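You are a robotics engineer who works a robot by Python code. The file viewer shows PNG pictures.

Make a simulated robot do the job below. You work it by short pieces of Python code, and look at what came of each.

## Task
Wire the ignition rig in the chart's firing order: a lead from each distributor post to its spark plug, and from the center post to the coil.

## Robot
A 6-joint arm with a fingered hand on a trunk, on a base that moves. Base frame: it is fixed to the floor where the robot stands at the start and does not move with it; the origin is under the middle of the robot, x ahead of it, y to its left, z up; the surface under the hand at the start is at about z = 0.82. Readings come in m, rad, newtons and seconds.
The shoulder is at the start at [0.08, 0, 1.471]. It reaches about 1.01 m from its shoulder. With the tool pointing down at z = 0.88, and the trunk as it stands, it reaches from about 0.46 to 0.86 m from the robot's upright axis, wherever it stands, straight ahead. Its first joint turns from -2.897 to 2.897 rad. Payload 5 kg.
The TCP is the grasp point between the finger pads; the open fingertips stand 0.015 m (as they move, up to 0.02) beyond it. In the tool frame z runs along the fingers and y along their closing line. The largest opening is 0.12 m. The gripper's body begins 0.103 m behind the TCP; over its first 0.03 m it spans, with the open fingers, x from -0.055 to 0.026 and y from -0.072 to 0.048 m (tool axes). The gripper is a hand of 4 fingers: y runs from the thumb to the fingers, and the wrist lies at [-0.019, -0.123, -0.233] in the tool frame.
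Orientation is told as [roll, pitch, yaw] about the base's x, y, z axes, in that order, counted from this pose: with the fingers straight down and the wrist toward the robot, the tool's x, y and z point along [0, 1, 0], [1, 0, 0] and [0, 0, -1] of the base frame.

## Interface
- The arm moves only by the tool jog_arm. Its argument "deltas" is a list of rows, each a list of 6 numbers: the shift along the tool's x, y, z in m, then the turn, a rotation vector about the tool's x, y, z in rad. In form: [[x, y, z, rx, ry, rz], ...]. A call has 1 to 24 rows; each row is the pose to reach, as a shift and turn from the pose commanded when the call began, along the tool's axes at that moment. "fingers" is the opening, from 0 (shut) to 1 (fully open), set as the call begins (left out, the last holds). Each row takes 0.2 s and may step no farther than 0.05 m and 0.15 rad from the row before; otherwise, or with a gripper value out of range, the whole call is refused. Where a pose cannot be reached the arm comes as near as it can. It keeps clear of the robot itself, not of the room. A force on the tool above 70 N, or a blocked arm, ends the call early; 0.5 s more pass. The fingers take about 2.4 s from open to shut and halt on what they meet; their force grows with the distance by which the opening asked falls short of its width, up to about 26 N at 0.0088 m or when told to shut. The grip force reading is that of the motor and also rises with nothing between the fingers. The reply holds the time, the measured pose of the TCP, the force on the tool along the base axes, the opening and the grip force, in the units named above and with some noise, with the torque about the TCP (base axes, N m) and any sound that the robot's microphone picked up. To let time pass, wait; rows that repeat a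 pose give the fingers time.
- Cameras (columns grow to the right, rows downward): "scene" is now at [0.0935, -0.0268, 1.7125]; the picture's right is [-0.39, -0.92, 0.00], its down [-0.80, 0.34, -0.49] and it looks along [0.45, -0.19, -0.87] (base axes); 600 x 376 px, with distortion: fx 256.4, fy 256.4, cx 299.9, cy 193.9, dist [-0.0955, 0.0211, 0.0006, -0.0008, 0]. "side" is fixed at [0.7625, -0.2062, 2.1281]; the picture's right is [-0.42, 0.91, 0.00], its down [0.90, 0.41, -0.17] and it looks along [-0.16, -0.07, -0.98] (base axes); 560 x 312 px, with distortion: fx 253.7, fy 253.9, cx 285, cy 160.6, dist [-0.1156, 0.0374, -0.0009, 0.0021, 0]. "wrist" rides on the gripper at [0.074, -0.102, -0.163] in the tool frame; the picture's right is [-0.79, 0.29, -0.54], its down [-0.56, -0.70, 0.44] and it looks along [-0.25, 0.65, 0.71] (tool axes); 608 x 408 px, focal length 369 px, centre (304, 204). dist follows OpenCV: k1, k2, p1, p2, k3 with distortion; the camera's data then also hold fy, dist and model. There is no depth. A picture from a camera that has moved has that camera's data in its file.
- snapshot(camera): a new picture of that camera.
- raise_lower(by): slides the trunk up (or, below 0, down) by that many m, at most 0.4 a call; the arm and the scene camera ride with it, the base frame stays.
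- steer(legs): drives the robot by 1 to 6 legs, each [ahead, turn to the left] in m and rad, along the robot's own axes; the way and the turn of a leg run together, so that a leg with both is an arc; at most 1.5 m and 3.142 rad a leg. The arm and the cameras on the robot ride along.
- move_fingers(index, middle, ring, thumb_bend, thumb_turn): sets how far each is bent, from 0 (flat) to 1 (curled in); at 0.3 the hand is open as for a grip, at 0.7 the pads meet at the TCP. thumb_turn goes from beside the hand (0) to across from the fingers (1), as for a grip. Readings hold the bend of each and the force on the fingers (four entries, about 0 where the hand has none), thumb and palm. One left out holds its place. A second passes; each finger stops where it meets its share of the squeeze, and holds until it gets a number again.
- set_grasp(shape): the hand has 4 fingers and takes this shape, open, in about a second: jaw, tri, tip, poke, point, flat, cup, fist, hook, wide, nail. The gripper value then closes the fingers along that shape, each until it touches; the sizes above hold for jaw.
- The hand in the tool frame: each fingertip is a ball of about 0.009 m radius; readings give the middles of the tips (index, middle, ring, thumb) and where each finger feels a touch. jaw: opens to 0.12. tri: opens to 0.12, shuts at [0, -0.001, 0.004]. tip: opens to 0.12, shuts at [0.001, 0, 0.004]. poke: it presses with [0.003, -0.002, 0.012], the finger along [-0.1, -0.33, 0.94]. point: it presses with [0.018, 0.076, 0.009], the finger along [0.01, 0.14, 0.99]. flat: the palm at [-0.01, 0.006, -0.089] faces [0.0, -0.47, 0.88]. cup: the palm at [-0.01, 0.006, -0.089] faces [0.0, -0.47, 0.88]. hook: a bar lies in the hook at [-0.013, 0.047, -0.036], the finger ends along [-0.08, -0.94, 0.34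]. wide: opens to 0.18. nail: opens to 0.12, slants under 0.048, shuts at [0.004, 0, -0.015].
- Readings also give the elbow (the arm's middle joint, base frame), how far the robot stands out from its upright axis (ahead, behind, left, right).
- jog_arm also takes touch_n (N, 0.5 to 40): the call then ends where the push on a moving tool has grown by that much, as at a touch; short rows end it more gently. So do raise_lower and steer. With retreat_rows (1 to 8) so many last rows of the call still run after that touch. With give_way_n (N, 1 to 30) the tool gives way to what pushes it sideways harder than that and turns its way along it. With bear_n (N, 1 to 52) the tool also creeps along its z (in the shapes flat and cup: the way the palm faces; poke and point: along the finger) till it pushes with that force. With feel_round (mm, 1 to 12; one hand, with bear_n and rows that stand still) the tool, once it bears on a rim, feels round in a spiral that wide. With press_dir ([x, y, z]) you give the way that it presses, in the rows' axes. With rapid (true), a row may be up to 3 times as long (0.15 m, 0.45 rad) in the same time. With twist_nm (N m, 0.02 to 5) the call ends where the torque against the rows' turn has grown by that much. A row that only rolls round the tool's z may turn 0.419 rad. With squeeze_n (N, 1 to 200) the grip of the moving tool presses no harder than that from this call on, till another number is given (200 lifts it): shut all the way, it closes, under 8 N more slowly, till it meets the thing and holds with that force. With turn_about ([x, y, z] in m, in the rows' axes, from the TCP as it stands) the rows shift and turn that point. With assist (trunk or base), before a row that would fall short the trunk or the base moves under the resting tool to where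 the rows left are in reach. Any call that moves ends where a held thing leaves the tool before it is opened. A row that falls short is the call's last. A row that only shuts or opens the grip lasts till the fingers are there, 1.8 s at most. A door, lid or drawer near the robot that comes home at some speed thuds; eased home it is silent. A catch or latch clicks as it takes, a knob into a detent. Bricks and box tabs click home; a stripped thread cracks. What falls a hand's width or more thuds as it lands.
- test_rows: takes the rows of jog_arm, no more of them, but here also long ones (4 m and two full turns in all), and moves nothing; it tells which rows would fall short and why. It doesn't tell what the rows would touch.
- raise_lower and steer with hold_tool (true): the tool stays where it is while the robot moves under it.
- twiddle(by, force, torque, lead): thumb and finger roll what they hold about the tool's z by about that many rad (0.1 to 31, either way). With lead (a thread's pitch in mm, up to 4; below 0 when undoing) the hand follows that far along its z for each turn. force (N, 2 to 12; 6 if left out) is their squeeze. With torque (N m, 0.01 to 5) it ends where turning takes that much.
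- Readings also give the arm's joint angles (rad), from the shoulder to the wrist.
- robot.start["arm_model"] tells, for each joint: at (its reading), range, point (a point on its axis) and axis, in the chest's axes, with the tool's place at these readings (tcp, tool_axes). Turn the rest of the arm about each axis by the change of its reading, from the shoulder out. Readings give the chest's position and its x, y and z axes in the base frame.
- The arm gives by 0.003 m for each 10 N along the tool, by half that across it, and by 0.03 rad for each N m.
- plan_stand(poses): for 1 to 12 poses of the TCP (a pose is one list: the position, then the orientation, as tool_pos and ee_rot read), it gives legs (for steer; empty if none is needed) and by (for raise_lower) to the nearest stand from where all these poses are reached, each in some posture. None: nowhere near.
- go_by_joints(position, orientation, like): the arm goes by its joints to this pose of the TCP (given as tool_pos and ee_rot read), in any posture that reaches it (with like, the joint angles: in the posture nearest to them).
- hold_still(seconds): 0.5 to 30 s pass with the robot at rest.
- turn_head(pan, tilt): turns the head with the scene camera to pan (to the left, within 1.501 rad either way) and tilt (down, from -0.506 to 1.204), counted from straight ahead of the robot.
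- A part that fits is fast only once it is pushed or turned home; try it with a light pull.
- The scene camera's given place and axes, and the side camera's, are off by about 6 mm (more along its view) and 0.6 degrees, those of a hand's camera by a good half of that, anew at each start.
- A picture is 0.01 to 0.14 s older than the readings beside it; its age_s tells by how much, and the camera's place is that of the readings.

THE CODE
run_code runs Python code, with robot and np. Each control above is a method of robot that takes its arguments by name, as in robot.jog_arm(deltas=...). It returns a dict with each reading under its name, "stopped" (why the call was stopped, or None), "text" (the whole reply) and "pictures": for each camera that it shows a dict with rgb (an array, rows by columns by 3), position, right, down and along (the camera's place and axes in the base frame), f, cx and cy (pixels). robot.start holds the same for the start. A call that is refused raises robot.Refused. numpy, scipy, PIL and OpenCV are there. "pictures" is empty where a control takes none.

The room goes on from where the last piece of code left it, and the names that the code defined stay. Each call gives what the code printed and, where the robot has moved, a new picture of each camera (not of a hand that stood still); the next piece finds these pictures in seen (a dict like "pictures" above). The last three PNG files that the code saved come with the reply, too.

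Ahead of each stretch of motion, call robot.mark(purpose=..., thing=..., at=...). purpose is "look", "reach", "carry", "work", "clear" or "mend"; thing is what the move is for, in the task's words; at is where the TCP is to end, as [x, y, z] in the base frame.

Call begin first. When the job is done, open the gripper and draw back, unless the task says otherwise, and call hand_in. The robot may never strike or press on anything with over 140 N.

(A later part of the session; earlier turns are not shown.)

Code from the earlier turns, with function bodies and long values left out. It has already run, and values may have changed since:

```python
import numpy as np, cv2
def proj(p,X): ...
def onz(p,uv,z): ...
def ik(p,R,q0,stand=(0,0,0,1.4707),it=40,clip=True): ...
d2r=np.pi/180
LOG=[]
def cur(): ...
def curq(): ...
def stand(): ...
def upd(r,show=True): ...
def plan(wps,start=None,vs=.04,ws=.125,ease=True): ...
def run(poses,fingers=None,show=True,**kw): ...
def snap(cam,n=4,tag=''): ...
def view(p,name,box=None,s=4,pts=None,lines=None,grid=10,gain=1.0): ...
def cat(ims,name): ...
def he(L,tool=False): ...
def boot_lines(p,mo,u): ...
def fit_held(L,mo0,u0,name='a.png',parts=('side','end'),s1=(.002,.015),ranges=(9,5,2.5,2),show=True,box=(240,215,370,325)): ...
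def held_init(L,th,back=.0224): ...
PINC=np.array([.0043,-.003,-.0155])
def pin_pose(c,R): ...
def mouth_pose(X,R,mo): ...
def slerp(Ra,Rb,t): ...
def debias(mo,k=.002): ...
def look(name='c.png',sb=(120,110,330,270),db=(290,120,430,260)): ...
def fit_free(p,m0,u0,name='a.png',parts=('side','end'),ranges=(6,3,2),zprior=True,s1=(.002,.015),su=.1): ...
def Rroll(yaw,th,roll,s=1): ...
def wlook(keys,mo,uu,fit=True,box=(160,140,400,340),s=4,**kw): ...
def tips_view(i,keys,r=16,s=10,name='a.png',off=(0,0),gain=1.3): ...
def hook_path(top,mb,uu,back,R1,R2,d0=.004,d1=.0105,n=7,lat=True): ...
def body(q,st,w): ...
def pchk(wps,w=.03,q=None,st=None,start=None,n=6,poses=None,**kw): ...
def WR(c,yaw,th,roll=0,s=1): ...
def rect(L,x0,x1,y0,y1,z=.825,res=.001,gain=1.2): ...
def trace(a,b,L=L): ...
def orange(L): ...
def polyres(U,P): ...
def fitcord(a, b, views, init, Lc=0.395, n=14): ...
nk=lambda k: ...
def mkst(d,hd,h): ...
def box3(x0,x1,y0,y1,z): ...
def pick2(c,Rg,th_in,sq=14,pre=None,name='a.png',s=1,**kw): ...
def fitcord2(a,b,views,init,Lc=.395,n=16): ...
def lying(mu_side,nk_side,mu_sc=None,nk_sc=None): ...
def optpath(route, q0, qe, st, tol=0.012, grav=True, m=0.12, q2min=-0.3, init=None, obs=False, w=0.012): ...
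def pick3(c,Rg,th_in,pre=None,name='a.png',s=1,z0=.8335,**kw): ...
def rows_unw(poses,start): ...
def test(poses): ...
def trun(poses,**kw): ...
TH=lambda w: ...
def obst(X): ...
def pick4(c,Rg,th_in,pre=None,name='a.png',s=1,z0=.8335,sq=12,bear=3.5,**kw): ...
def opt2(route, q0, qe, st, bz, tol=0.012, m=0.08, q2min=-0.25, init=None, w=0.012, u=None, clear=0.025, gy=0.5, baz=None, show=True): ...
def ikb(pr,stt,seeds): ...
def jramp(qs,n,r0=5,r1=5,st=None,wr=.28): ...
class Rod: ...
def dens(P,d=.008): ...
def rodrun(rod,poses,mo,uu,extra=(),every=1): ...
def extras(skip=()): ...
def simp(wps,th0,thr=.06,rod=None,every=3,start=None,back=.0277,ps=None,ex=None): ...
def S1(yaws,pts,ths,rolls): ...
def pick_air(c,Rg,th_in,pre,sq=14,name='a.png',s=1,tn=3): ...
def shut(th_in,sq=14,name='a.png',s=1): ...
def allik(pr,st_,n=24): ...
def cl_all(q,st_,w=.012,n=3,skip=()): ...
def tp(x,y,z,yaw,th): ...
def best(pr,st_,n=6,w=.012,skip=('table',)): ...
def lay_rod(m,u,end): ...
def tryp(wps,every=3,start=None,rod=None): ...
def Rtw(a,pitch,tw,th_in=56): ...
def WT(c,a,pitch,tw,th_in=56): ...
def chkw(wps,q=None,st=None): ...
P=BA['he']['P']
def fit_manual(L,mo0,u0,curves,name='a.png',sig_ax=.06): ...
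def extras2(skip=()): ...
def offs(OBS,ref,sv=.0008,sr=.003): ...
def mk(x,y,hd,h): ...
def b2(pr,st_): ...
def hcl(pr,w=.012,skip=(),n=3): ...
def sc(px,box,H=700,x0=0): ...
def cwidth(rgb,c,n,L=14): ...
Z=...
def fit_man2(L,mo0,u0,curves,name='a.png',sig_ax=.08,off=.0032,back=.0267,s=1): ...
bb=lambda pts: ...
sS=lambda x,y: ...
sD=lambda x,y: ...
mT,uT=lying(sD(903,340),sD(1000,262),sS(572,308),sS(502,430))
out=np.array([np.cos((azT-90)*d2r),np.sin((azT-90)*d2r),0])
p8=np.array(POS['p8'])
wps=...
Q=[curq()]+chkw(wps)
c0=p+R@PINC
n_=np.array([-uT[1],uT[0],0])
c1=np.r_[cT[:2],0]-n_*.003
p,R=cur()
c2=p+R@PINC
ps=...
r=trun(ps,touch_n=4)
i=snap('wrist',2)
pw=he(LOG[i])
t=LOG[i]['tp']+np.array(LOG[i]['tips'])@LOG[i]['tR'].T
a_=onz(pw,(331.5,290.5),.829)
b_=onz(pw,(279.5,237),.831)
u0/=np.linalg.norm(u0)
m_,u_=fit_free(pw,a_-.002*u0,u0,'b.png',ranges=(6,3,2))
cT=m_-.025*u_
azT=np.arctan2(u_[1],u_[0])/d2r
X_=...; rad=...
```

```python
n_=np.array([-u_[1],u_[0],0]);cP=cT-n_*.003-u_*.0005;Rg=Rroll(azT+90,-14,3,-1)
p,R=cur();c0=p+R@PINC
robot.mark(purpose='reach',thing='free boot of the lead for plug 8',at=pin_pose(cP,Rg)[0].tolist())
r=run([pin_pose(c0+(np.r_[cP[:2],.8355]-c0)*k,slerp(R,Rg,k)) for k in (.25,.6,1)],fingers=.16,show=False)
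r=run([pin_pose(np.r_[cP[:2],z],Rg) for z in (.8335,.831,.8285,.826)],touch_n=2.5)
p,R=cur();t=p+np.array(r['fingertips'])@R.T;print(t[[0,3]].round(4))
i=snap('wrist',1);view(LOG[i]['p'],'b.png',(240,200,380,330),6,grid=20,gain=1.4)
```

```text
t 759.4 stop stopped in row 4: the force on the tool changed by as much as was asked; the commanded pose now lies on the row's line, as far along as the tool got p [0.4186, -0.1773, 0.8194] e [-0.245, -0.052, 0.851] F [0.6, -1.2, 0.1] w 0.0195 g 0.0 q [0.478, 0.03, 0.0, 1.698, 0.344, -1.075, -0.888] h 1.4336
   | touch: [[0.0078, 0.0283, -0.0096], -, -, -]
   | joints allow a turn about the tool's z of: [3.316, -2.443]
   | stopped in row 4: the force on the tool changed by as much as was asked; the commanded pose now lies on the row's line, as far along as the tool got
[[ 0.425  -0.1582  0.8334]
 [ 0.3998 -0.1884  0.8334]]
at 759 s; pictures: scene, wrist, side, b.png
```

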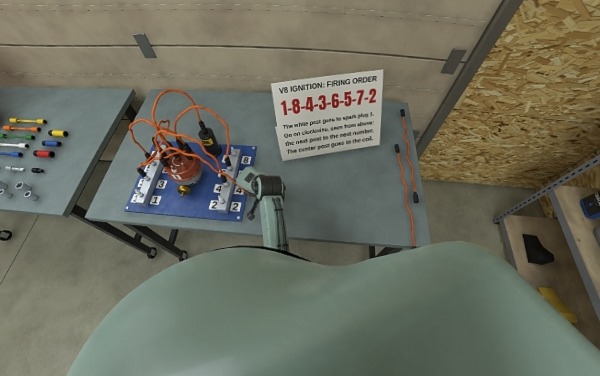

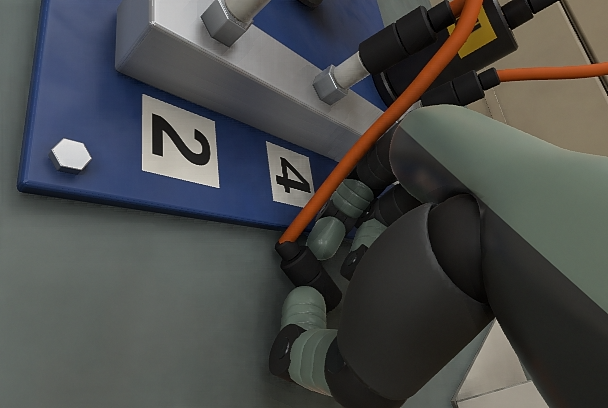

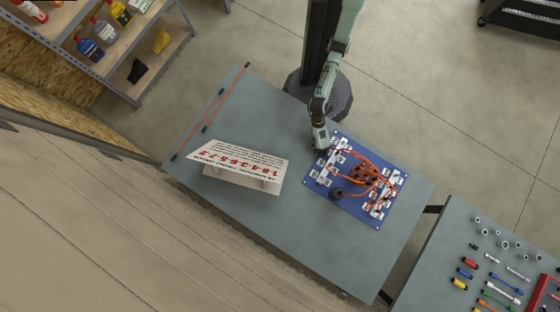

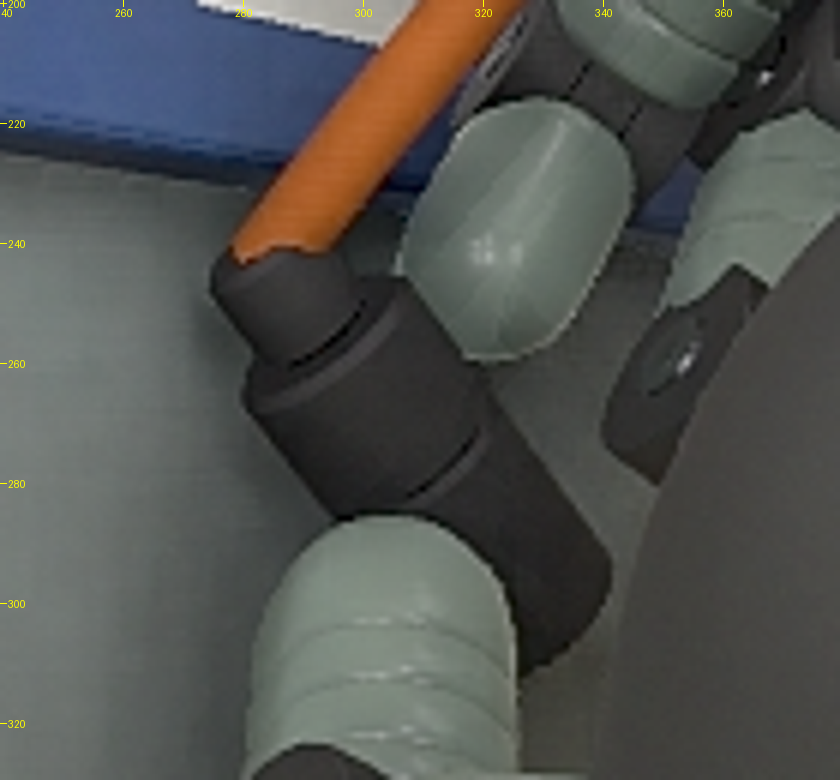

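```python
pw=he(LOG[i]);a_=onz(pw,(333,304),.829);b_=onz(pw,(283,246),.831);u0=(a_-b_)*[1,1,0];u0/=np.linalg.norm(u0)
m_,u_=fit_free(pw,a_-.002*u0,u0,'b.png',ranges=(6,3,2));cT=m_-.025*u_;azT=np.arctan2(u_[1],u_[0])/d2r
p,R=cur();c0=p+R@PINC;print(cT,c0)
n_=np.array([-u_[1],u_[0],0]);cP=cT-n_*.0055-[0,.001,0];Rg=Rroll(azT+90-4,-14,4.5,-1);print(cP)
assert -62<azT<-38
r=run([pin_pose(np.r_[(c0+(cP-c0)*k)[:2],z],slerp(R,Rg,k)) for k,z in ((.5,c0[2]),(1,c0[2]-.0005),(1,.830),(1,.828),(1,.826))],touch_n=2.5)
p,R=cur();t=p+np.array(r['fingertips'])@R.T;print(t[[0,3]].round(4))
r=upd(robot.jog_arm(deltas=[[0]*6]*4,fingers=0,squeeze_n=13,bear_n=3.5,press_dir=(R.T@[0,0,-1]).tolist()))
p,R=cur();t=p+np.array(r['fingertips'])@R.T;print(t[[0,3]].round(4),np.linalg.norm(t[0]-t[3]))
i=snap('wrist',1,'picked')
mo,uu,_=fit_held(LOG[i],*held_init(LOG[i],-76*d2r,.025),'a.png',ranges=(10,5,2.5,2),box=(250,215,370,335))
```

```text
mouth [ 0.4232 -0.1891  0.8289] az -50.2 pitch 4.4 (14, 25, 0.07)
[ 0.4073 -0.17    0.8308] [ 0.4102 -0.1749  0.8332]
[ 0.4031 -0.1745  0.8308]
t 760.9 stop stopped in row 5: the force on the tool changed by as much as was asked; the commanded pose now lies on the row's line, as far along as the tool got p [0.4102, -0.1784, 0.8176] e [-0.241, -0.08, 0.623] F [0.0, -0.2, -0.5] w 0.0205 g 0.1 q [0.408, -0.028, 0.0, 1.744, 0.143, -0.97, -0.56] h 1.4335
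   | joints allow a turn about the tool's z of: [3.142, -2.618]
   | stopped in row 5: the force on the tool changed by as much as was asked; the commanded pose now lies on the row's line, as far along as the tool got
[[ 0.4205 -0.1615  0.8321]
 [ 0.3895 -0.1863  0.8318]]
t 762.9 stop None p [0.41, -0.1784, 0.8175] e [-0.24, -0.082, 0.623] F [0.2, -1.3, 2.5] w 0.0121 g 12.7 q [0.41, -0.03, 0.0, 1.744, 0.147, -0.963, -0.562] h 1.4336
   | mean force: [0.1, -0.93, 3.69]
   | touch: [[0.0045, 0.0075, -0.0138], -, -, [0.0031, -0.0097, -0.0158]]
   | joints allow a turn about the tool's z of: [3.142, -2.618]
[[ 0.4156 -0.164   0.832 ]
 [ 0.3927 -0.1837  0.832 ]] 0.030223831656492537
held mouth [-0.0173  0.0005 -0.0156] u [-0.8896  0.0726 -0.451 ] th -116.9 uy 4.2 back 0.0184 off [-0.0044  0.      0.0086] (10, 25, 0.23)
at 763 s; pictures: scene, wrist, side, b.png, a.png
```

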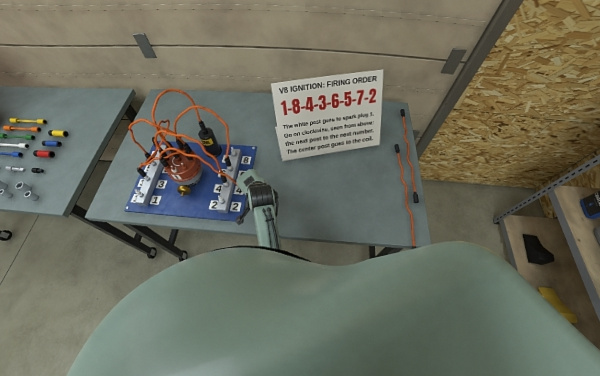

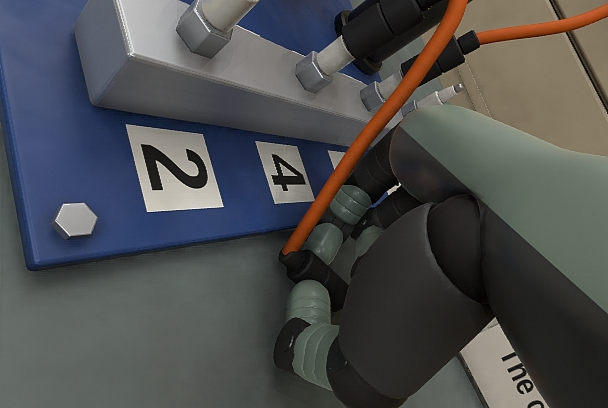

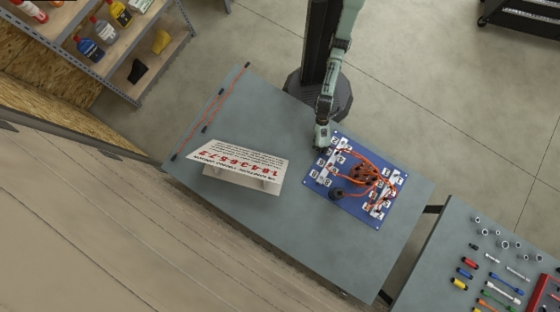

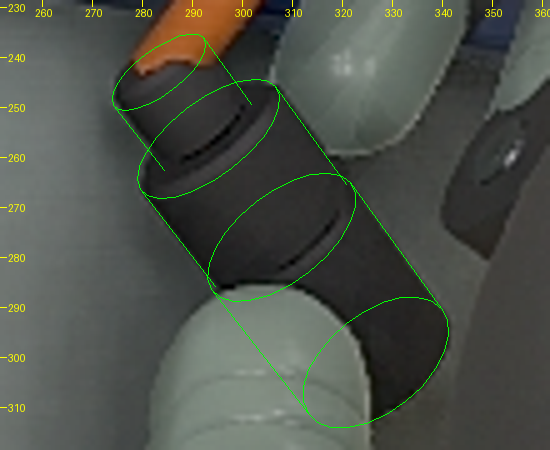

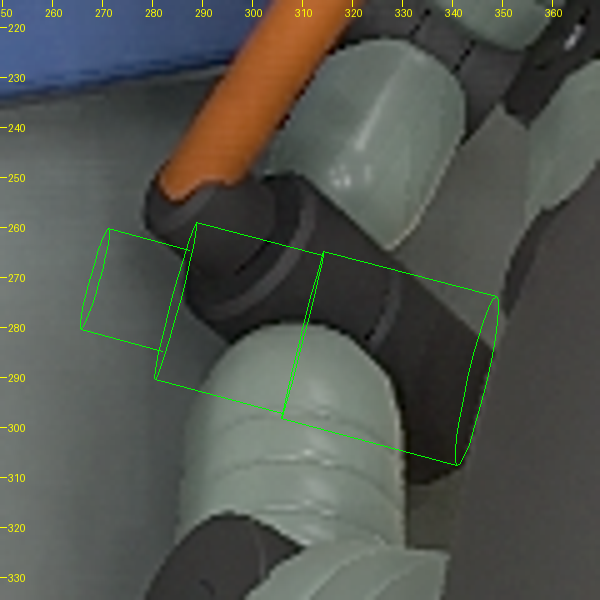

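```python
b5=lambda pts:[(250+x/5-.5,215+y/5-.5) for x,y in pts]
mo,uu=held_init(LOG[i],-68*d2r,.025)
mo,uu=fit_man2(LOG[i],mo,uu,[([0],b5([(415,483),(450,470)])),([2,3],b5([(420,277),(488,347)])),([1],b5([(400,290),(392,320),(375,345)])),([5,6],b5([(310,178),(380,242),(195,315),(228,343)])),([4],b5([(313,210),(283,280),(220,313)])),([7],b5([(145,215),(152,190)]))],sig_ax=.08,back=.024,s=-1)
mo,uu,_=fit_held(LOG[i],mo,uu,'b.png',ranges=(3,2,1.5),box=(250,215,370,335))
```

```text
mouth [-0.0182  0.0002 -0.0073] th -73.6 uy 2.8 back 0.02319518362235151 res [ 0.   0.3  1.2  1.   0.1  0.3  0.4  2.   2.4  1.6  1.7  0.1  1.7  0.1  0.8  1.1 -0.3 -1.3 -0.5 -0.8]
held mouth [-0.0185 -0.0002 -0.0077] u [-0.9667  0.029   0.2542] th -75.3 uy 1.7 back 0.0233 off [ 0.0006 -0.      0.0023] (13, 25, 0.09)
at 763 s; pictures: a.png, b.png
```

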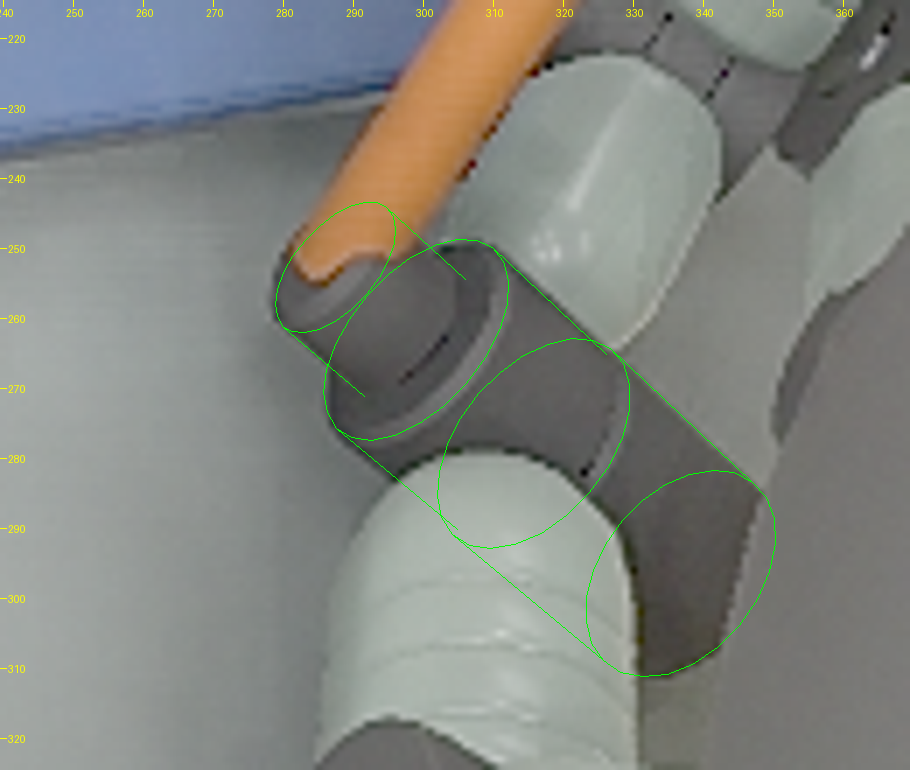

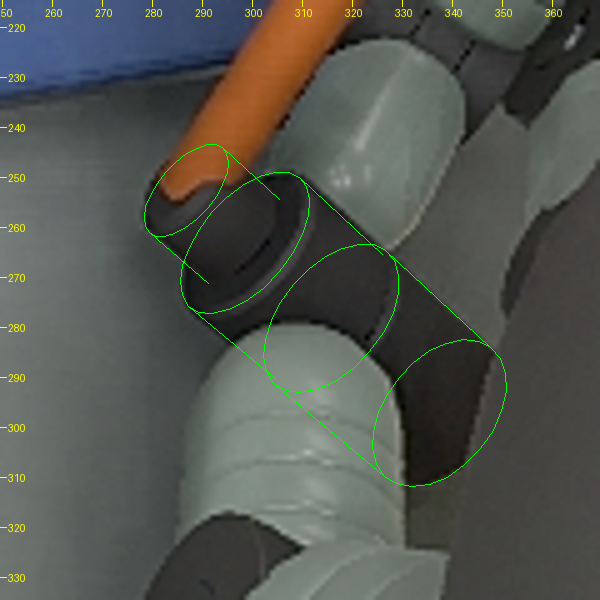

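```python
W=[k for k,L in enumerate(LOG) if L['cam']=='wrist' and L['t']>670];ims=[];V8=[]
for k in W:
    c=proj(he(LOG[k]),P['p8'])[0];dp=(P['p8']-he(LOG[k])['position'])@he(LOG[k])['along']
    if dp>0 and 12<c[0]<596 and 12<c[1]<396 and not (c[0]>330 and c[1]>110):
        V8.append(k);x,y=int(round(c[0])),int(round(c[1]));print(k,round(LOG[k]['t']),c.round(1),round(dp,3))
        ims.append(view(LOG[k]['p'],None,(x-14,y-14,x+14,y+14),10,pts={k:c},grid=5,gain=1.2))
cat(ims,'a.png')
wps=[WR([.408,-.178,.853],34,-11,4,-1),WR([.445,-.187,.90],24,14,2,-1),WR([.51,-.168,.945],10,46,0,-1),WR([.556,-.135,.957],2,64,0,-1)]
Q=[curq()]+chkw(wps);ps=jramp(Q,16,r0=3,r1=3,wr=.2);pchk(None,poses=ps,w=.012);print(test(ps))
Lx=dict(LOG[-1]);Lx['tp'],Lx['tR']=wps[-1];print(proj(he(Lx),P['p8']),proj(he(Lx),P['p6']))
```

```text
353 723 [22.6 61.9] 0.177
355 728 [ 30.7 104.6] 0.182
371 763 [458.9  87.4] 0.286
[ 0.44  0.    1.79  0.17 -1.07 -0.53] 0.0 yaw 34 gy 0.07 [('cE', (15, 24)), ('board', (21, 24)), ('table', (23, 24))]
[ 0.61  0.18  1.68  0.48 -1.32 -0.36] 0.0 yaw 24 gy 0.03 [('cE', (58, 24)), ('p6', (64, 1)), ('cC', (64, 1))]
[ 0.71  0.34  1.39  0.87 -1.26 -0.1 ] 0.0 yaw 10 gy 0.00 [('chart', (41, 9)), ('chartback', (51, 9)), ('cC', (60, 24))]
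[ 0.68  0.4   1.15  1.16 -1.04 -0.08] 0.0 yaw 2 gy 0.00 [('chart', (14, 9)), ('cC', (35, 19)), ('chartback', (36, 9))]
max step 0.023 0.119
rows 16 bad [] marg 0.68 jump 0.1 q2min -0.03 [('table', (4, 24, 0)), ('cE', (4, 24, 0)), ('board', (7, 24, 0)), ('chart', (14, 9, 15)), ('railR', (26, 1, 0)), ('cC', (35, 19, 15))] qend [ 0.68  0.4   1.15  1.16 -1.04 -0.08]
every row is in reach
[[303.1304 307.4036]] [[249.7431 416.2878]]
at 763 s; pictures: scene, wrist, side, a.png
```

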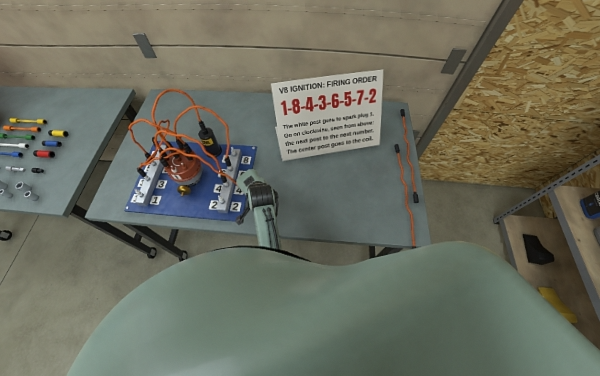

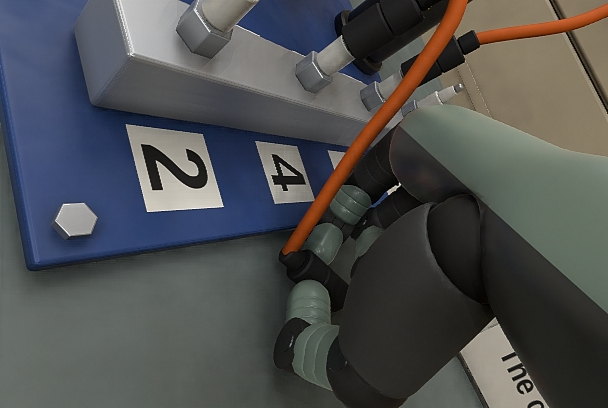

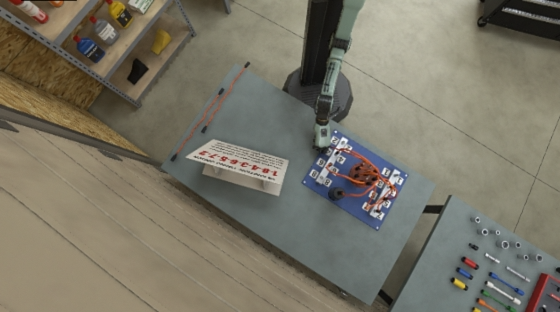

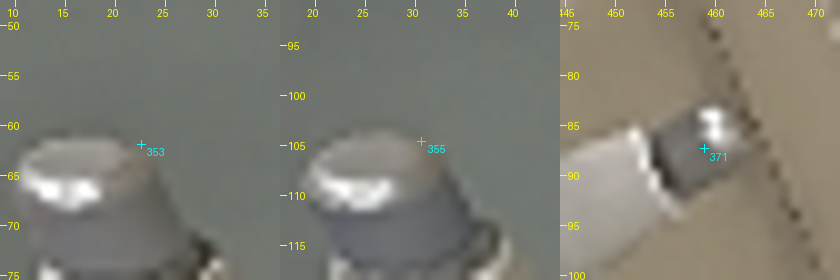

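```python
OBS8=[(353,P['p8'],(18.6,68.8)),(355,P['p8'],(27.3,110.4)),(371,P['p8'],(458.2,87.7))]
wh=offs(OBS8,None)
for c,yaw,th_ in [([.50,-.16,.945],4,44),([.52,-.165,.945],-4,50),([.535,-.16,.945],-8,55),([.545,-.15,.95],-10,60),([.552,-.14,.945],-12,60),([.552,-.122,.955],-6,64),(p8+[0,0,.036],-6,68),(p8+[0,0,.006],-6,72),(p8+[0,0,.006],-2,72)]:
    pr=WR(c,yaw,th_,0,-1);q,e=ik(*pr,Q[-1],stand());Lx['tp'],Lx['tR']=pr
    print(np.round(c,3),yaw,th_,proj(he(Lx),P['p8']).round(0),q.round(2),cl_all(q,stand(),.012,4,skip=('cE','p8')))
```

```text
t [-0.0044  0.0006 -0.0001] r [-0.0022  0.0004 -0.0001] res [0.1 0.1 0.1 0.  0.2 0.1]
[ 0.5   -0.16   0.945] 4 44 [[271. 214.]] [ 0.67  0.26  1.52  0.77 -1.19  0.04] [('cC', (53, 24)), ('p6', (58, 24)), ('chart', (61, 9)), ('chartback', (66, 9))]
[ 0.52  -0.165  0.945] -4 50 [[248. 249.]] [ 0.67  0.25  1.49  0.8  -1.06  0.13] [('chart', (49, 9)), ('chartback', (52, 9)), ('cC', (62, 25)), ('p6', (65, 25))]
[ 0.535 -0.16   0.945] -8 55 [[250. 276.]] [ 0.66  0.25  1.44  0.86 -0.95  0.16] [('chart', (38, 9)), ('chartback', (41, 9)), ('cC', (56, 25)), ('p6', (61, 19))]
[ 0.545 -0.15   0.95 ] -10 60 [[269. 299.]] [ 0.65  0.26  1.39  0.95 -0.88  0.16] [('chart', (32, 9)), ('chartback', (38, 9)), ('cC', (45, 19)), ('p6', (52, 3))]
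[ 0.552 -0.14   0.945] -12 60 [[275. 304.]] [ 0.62  0.26  1.38  0.92 -0.82  0.19] [('chart', (30, 9)), ('cC', (35, 3)), ('chartback', (38, 9)), ('p6', (41, 3))]
[ 0.552 -0.122  0.955] -6 64 [[316. 306.]] [ 0.62  0.31  1.29  1.07 -0.89  0.07] [('cC', (20, 19)), ('p6', (29, 3)), ('chart', (33, 9)), ('chartback', (47, 9))]
[ 0.568 -0.096  0.944] -6 68 [[346. 316.]] [ 0.58  0.36  1.14  1.22 -0.8  -0.04] [('cC', (7, 3)), ('p6', (17, 3)), ('chart', (42, 9)), ('railR', (43, 22))]
[ 0.568 -0.096  0.914] -6 72 [[320. 285.]] [ 0.59  0.4   0.94  1.45 -0.78 -0.27] [('p6', (13, 3)), ('railR', (15, 22)), ('cC', (21, 21)), ('chart', (42, 9))]
[ 0.568 -0.096  0.914] -2 72 [[320. 285.]] [ 0.6   0.45  0.86  1.47 -0.86 -0.33] [('railR', (14, 22)), ('p6', (15, 3)), ('cC', (23, 3)), ('chart', (42, 9))]
at 763 s; pictures: none, as the robot has not moved
```

```python
wps=[WR([.407,-.177,.850],35,-12,4,-1),WR([.44,-.185,.895],22,12,2,-1),WR([.495,-.172,.935],4,40,0,-1),WR([.535,-.158,.945],-7,56,0,-1)]
Q=[curq()]+chkw(wps);ps=jramp(Q,15,r0=3,r1=3,wr=.2);pchk(None,poses=ps,w=.012)
robot.mark(purpose='carry',thing='lead for plug 8',at=WR(p8+[0,0,.034],-5,70,0,-1)[0].tolist())
r=trun(ps,fingers=0,squeeze_n=16)
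i,mo,uu=wlook(['p8','p6'],mo,uu,ranges=(6,3,2),box=(200,200,380,360),s=6)
j1,j2=look('c.png',(130,80,290,230),(290,120,420,230))
```

```text
[ 0.43 -0.01  1.78  0.17 -1.05 -0.55] 0.0 yaw 35 gy 0.07 [('cE', (13, 24)), ('board', (18, 24)), ('table', (20, 24))]
[ 0.59  0.15  1.71  0.42 -1.29 -0.32] 0.0 yaw 22 gy 0.03 [('cE', (53, 24)), ('board', (61, 24)), ('p6', (62, 1))]
[ 0.67  0.25  1.55  0.71 -1.2   0.02] 0.0 yaw 4 gy 0.00 [('chart', (63, 9)), ('chartback', (65, 9)), ('p6', (66, 24))]
[ 0.67  0.26  1.42  0.9  -0.96  0.13] 0.0 yaw -7 gy 0.00 [('chart', (36, 9)), ('chartback', (39, 9)), ('cC', (54, 25))]
max step 0.019 0.125
rows 15 bad [] marg 0.72 jump 0.1 q2min -0.03 [('table', (4, 24, 0)), ('cE', (4, 24, 0)), ('board', (7, 24, 0)), ('railR', (26, 1, 0)), ('p4', (35, 1, 0)), ('chart', (36, 9, 14))] qend [ 0.67  0.26  1.42  0.9  -0.96  0.13]
t 766.4 stop None p [0.5406, -0.1481, 0.9306] e [0.97, 0.001, -0.123] F [0.4, -0.3, -0.6] w 0.0107 g 16.0 q [0.665, 0.26, 0.0, 1.408, 0.897, -0.955, 0.122] h 1.4336
   | touch: [[0.0055, 0.0077, -0.014], -, -, [0.0031, -0.0087, -0.014]]
   | joints allow a turn about the tool's z of: [2.269, -1.047]
held mouth [-0.0179  0.0006 -0.0096] u [-0.9947  0.0915 -0.0476] th -92.7 uy 5.2 back 0.0217 off [-0.0004 -0.0003  0.0074] (12, 25, 0.83)
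{'p8': (253.0, 275.3), 'p6': (205.3, 376.7)}
at 766 s; pictures: scene, wrist, side, b.png, a.png, c.png
```

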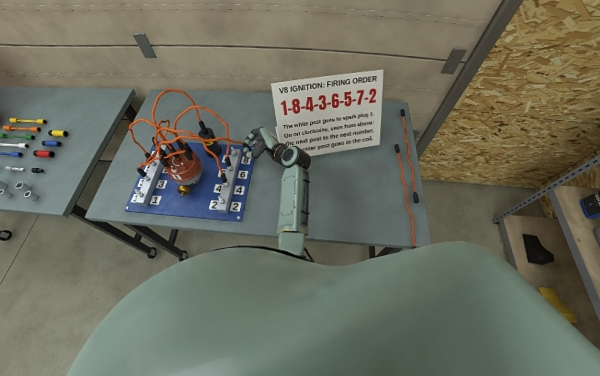

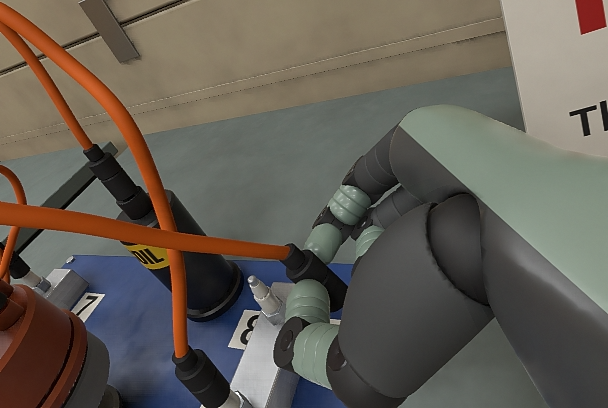

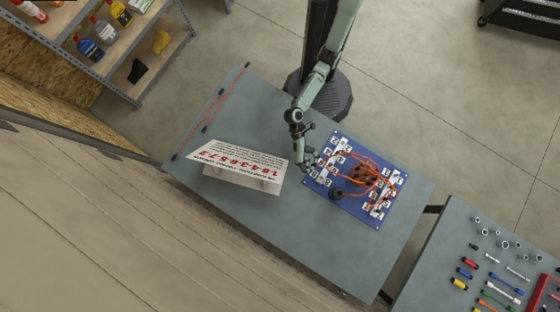

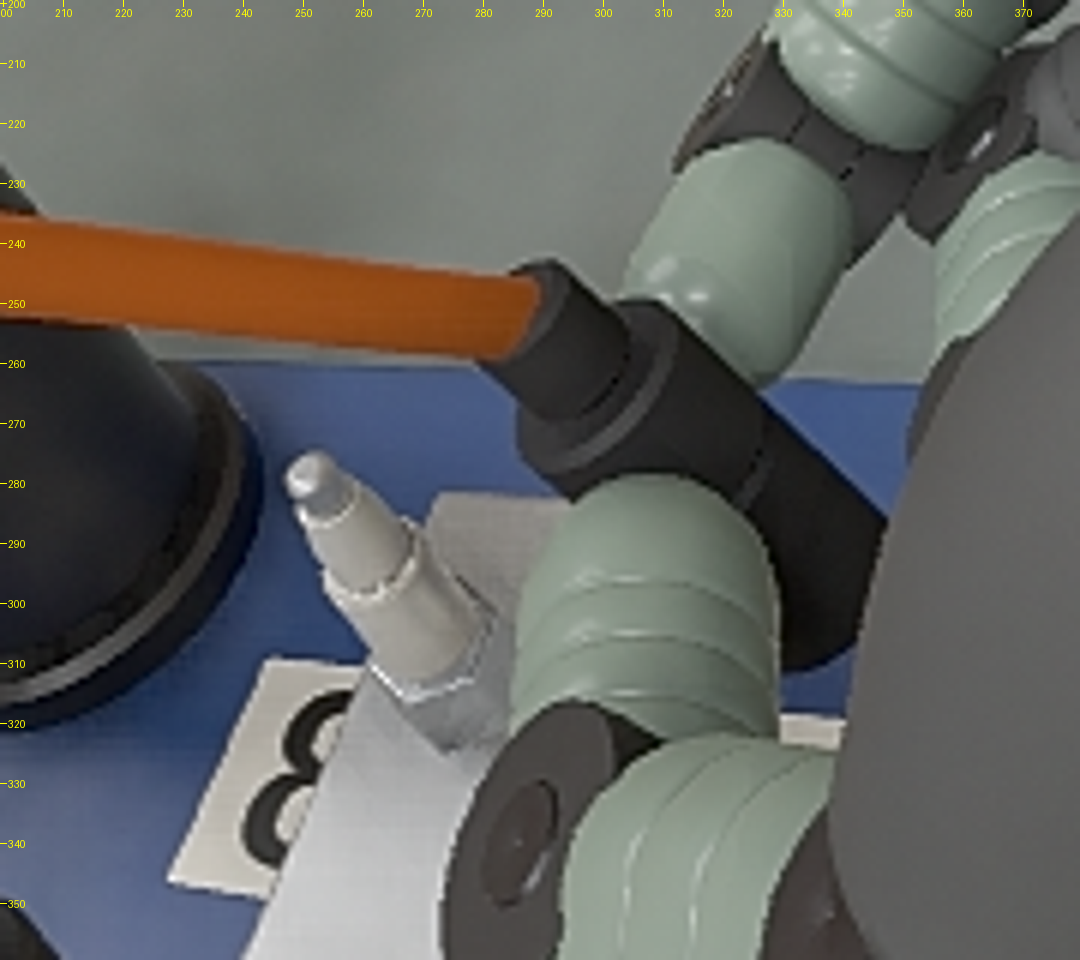

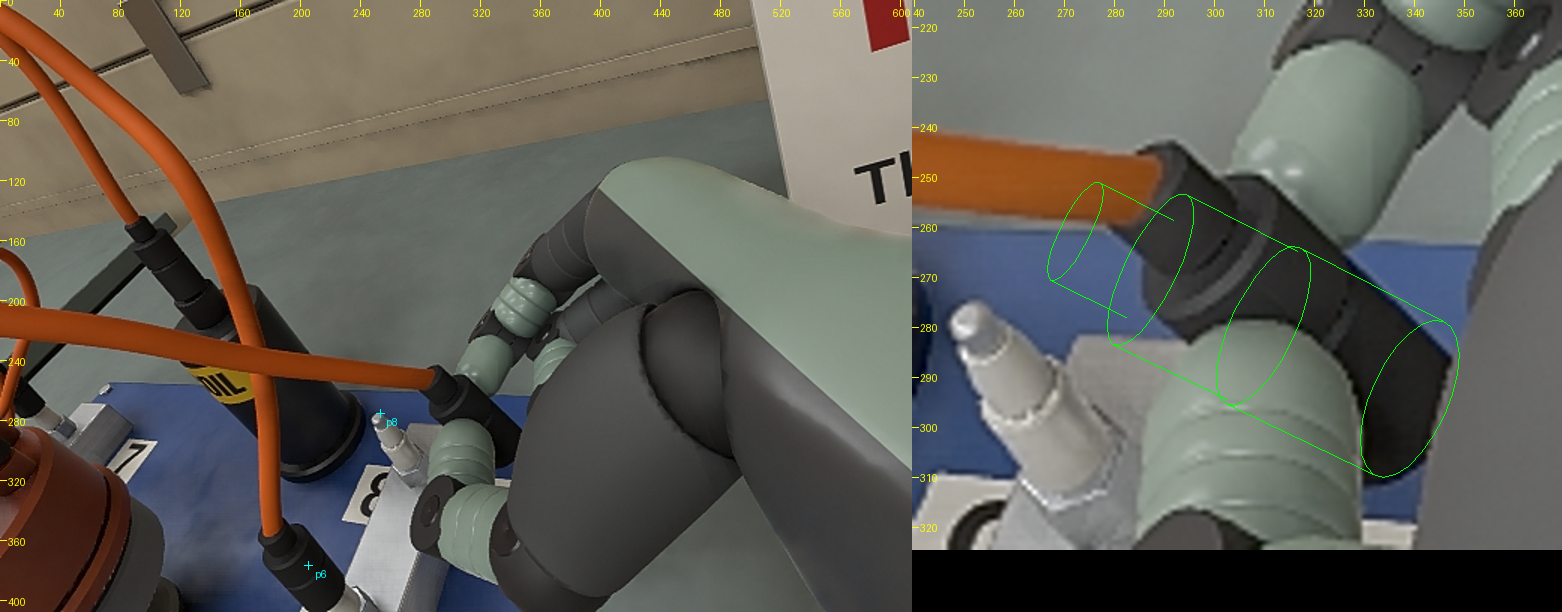

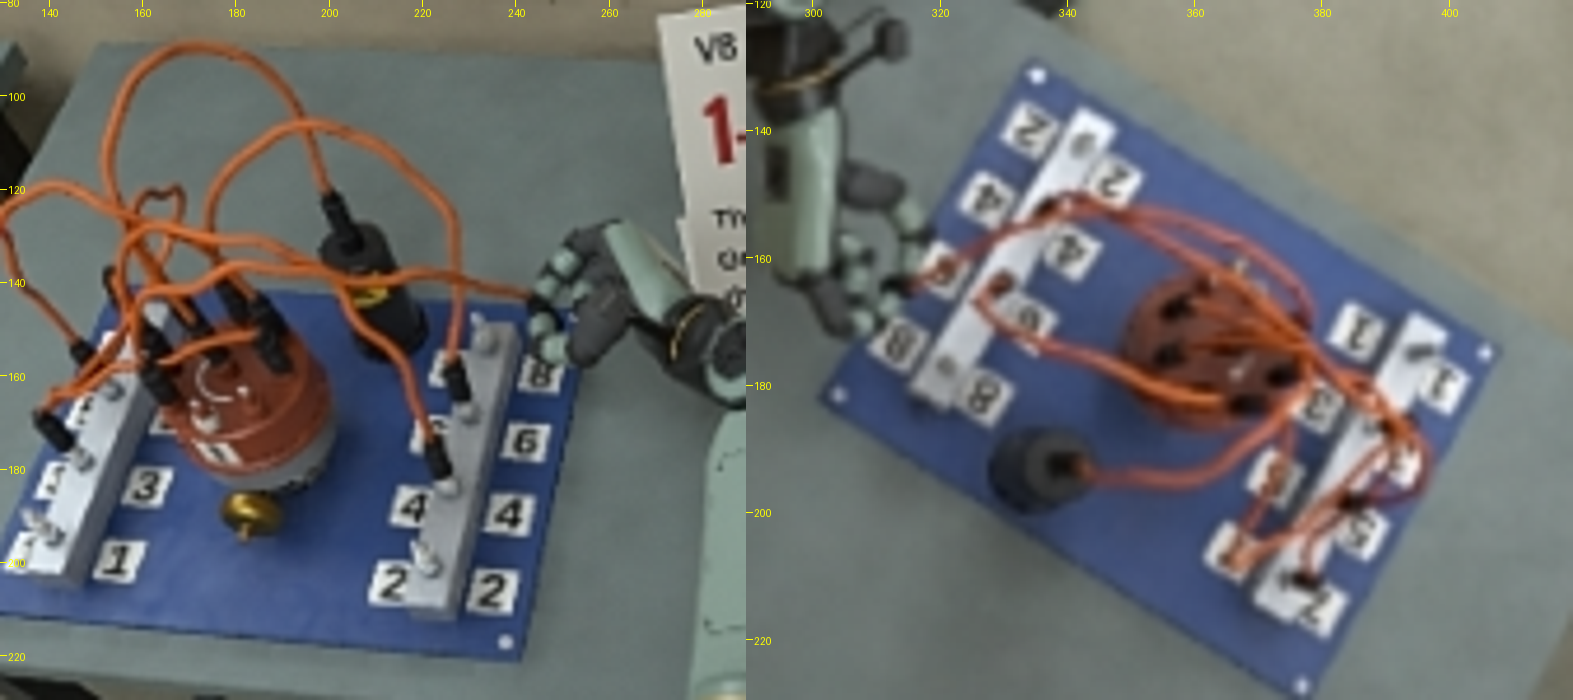

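```python
b6=lambda pts:[(200+x/6-.5,200+y/6-.5) for x,y in pts]
mo,uu=held_init(LOG[i],-74*d2r,.0233)
mo,uu=fit_man2(LOG[i],mo,uu,[([0],b6([(790,673),(830,664),(852,648)])),([2,3],b6([(790,425),(840,475),(884,520)])),([1],b6([(768,440),(755,480),(735,505)])),([5,6],b6([(680,318),(745,385),(535,468),(570,497)])),([4],b6([(675,345),(640,420),(570,470)])),([8,9],b6([(575,275),(490,370)]))],sig_ax=.08,back=.0233,off=.0025,s=-1)
mo,uu,_=fit_held(LOG[i],mo,uu,'b.png',ranges=(2,1.5),box=(250,215,370,335))
OBS8.append((i,P['p8'],(252.7,280.0)));wh=offs(OBS8,None);top=wh(P['p8'],i)+[0,0,.0025];print(top,top-p8)
tips_view(i,['p8'],name='c.png',off=(0,5))
```

```text
mouth [-0.0181 -0.0005 -0.0064] th -72.8 uy 1.4 back 0.02398064022362563 res [ 1.2  0.3  0.3  0.   0.   2.6  2.4  2.5  3.5  1.3  0.7  0.6  0.   0.5  1.1  2.2  1.1  1.3 -0.2  0.1 -0.2  0.7]
held mouth [-0.0181 -0.0002 -0.0064] u [-0.9586  0.0363  0.2823] th -73.6 uy 2.1 back 0.0239 off [0.0008 0.     0.0028] (12, 25, 0.06)
t [-0.003   0.0009 -0.0006] r [-0.002   0.0011 -0.0012] res [0.1 0.2 0.1 0.  0.2 0.1 0.2 0.1]
[ 0.5653 -0.0956  0.9063] [-0.003   0.     -0.0013]
at 766 s; pictures: a.png, b.png, c.png
```

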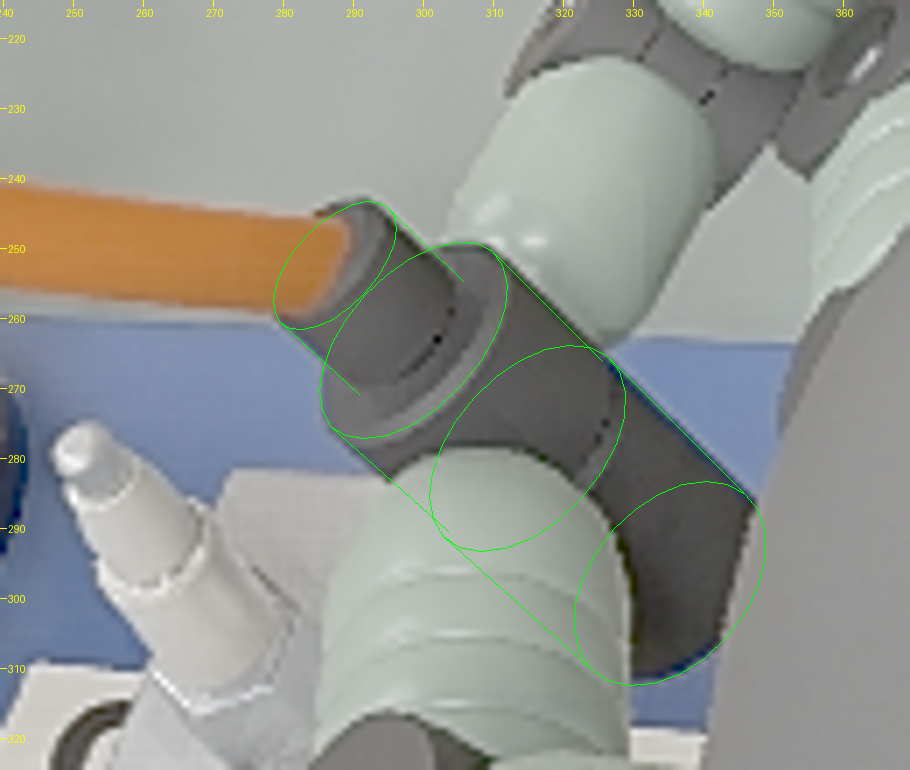

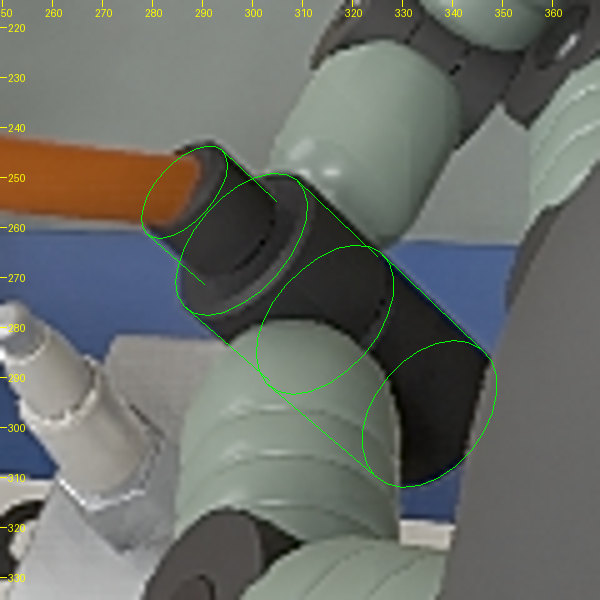

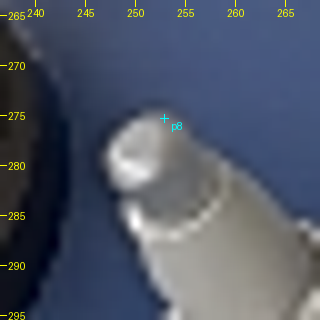

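```python
mb=debias(mo,.0008);R1=Rroll(-5,58,0,-1);R2=Rroll(-4,69,0,-1)
A,B=hook_path(top,mb,uu,.024,R1,R2,n=4)
pre=plan([mouth_pose(top+[-.010,-.028,.017],R1,mb),mouth_pose(top+[0,-.005,.0125],R1,mb)],vs=.014,ws=.05,ease=False)
pchk(None,poses=pre+A+B,w=.012)
r=trun(pre+A[:1])
i,mo2,uu2=wlook(['p8','p6'],mo,uu,ranges=(2,1.5),box=(260,220,400,380),s=6)
j1,j2=look('c.png',(190,110,290,200),(295,130,365,200))
```

```text
tilt 16 az 93
rows 14 bad [] marg 0.98 jump 0.09 q2min 0.28 [('cC', (1, 21, 5)), ('p8', (5, 24, 13)), ('p6', (8, 3, 9)), ('railR', (22, 22, 13)), ('chart', (31, 9, 1)), ('chartback', (40, 9, 0))] qend [ 0.59  0.39  1.01  1.33 -0.82 -0.19]
t 768.4 stop None p [0.5674, -0.076, 0.9256] e [1.011, 0.004, -0.086] F [0.7, -1.2, -0.7] w 0.0107 g 15.6 q [0.541, 0.346, 0.0, 1.246, 0.937, -0.836, 0.113] h 1.4336
   | touch: [[0.0049, 0.0079, -0.0136], -, -, [0.004, -0.0086, -0.0148]]
   | joints allow a turn about the tool's z of: [2.094, -0.873]
held mouth [-0.0179 -0.0009 -0.0073] u [-0.9688  0.0072  0.2476] th -75.7 uy 0.4 back 0.0234 off [0.0008 0.     0.0029] (13, 25, 0.14)
{'p8': (348.6, 301.4), 'p6': (308.1, 439.8)}
at 768 s; pictures: scene, wrist, side, b.png, a.png, c.png
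```

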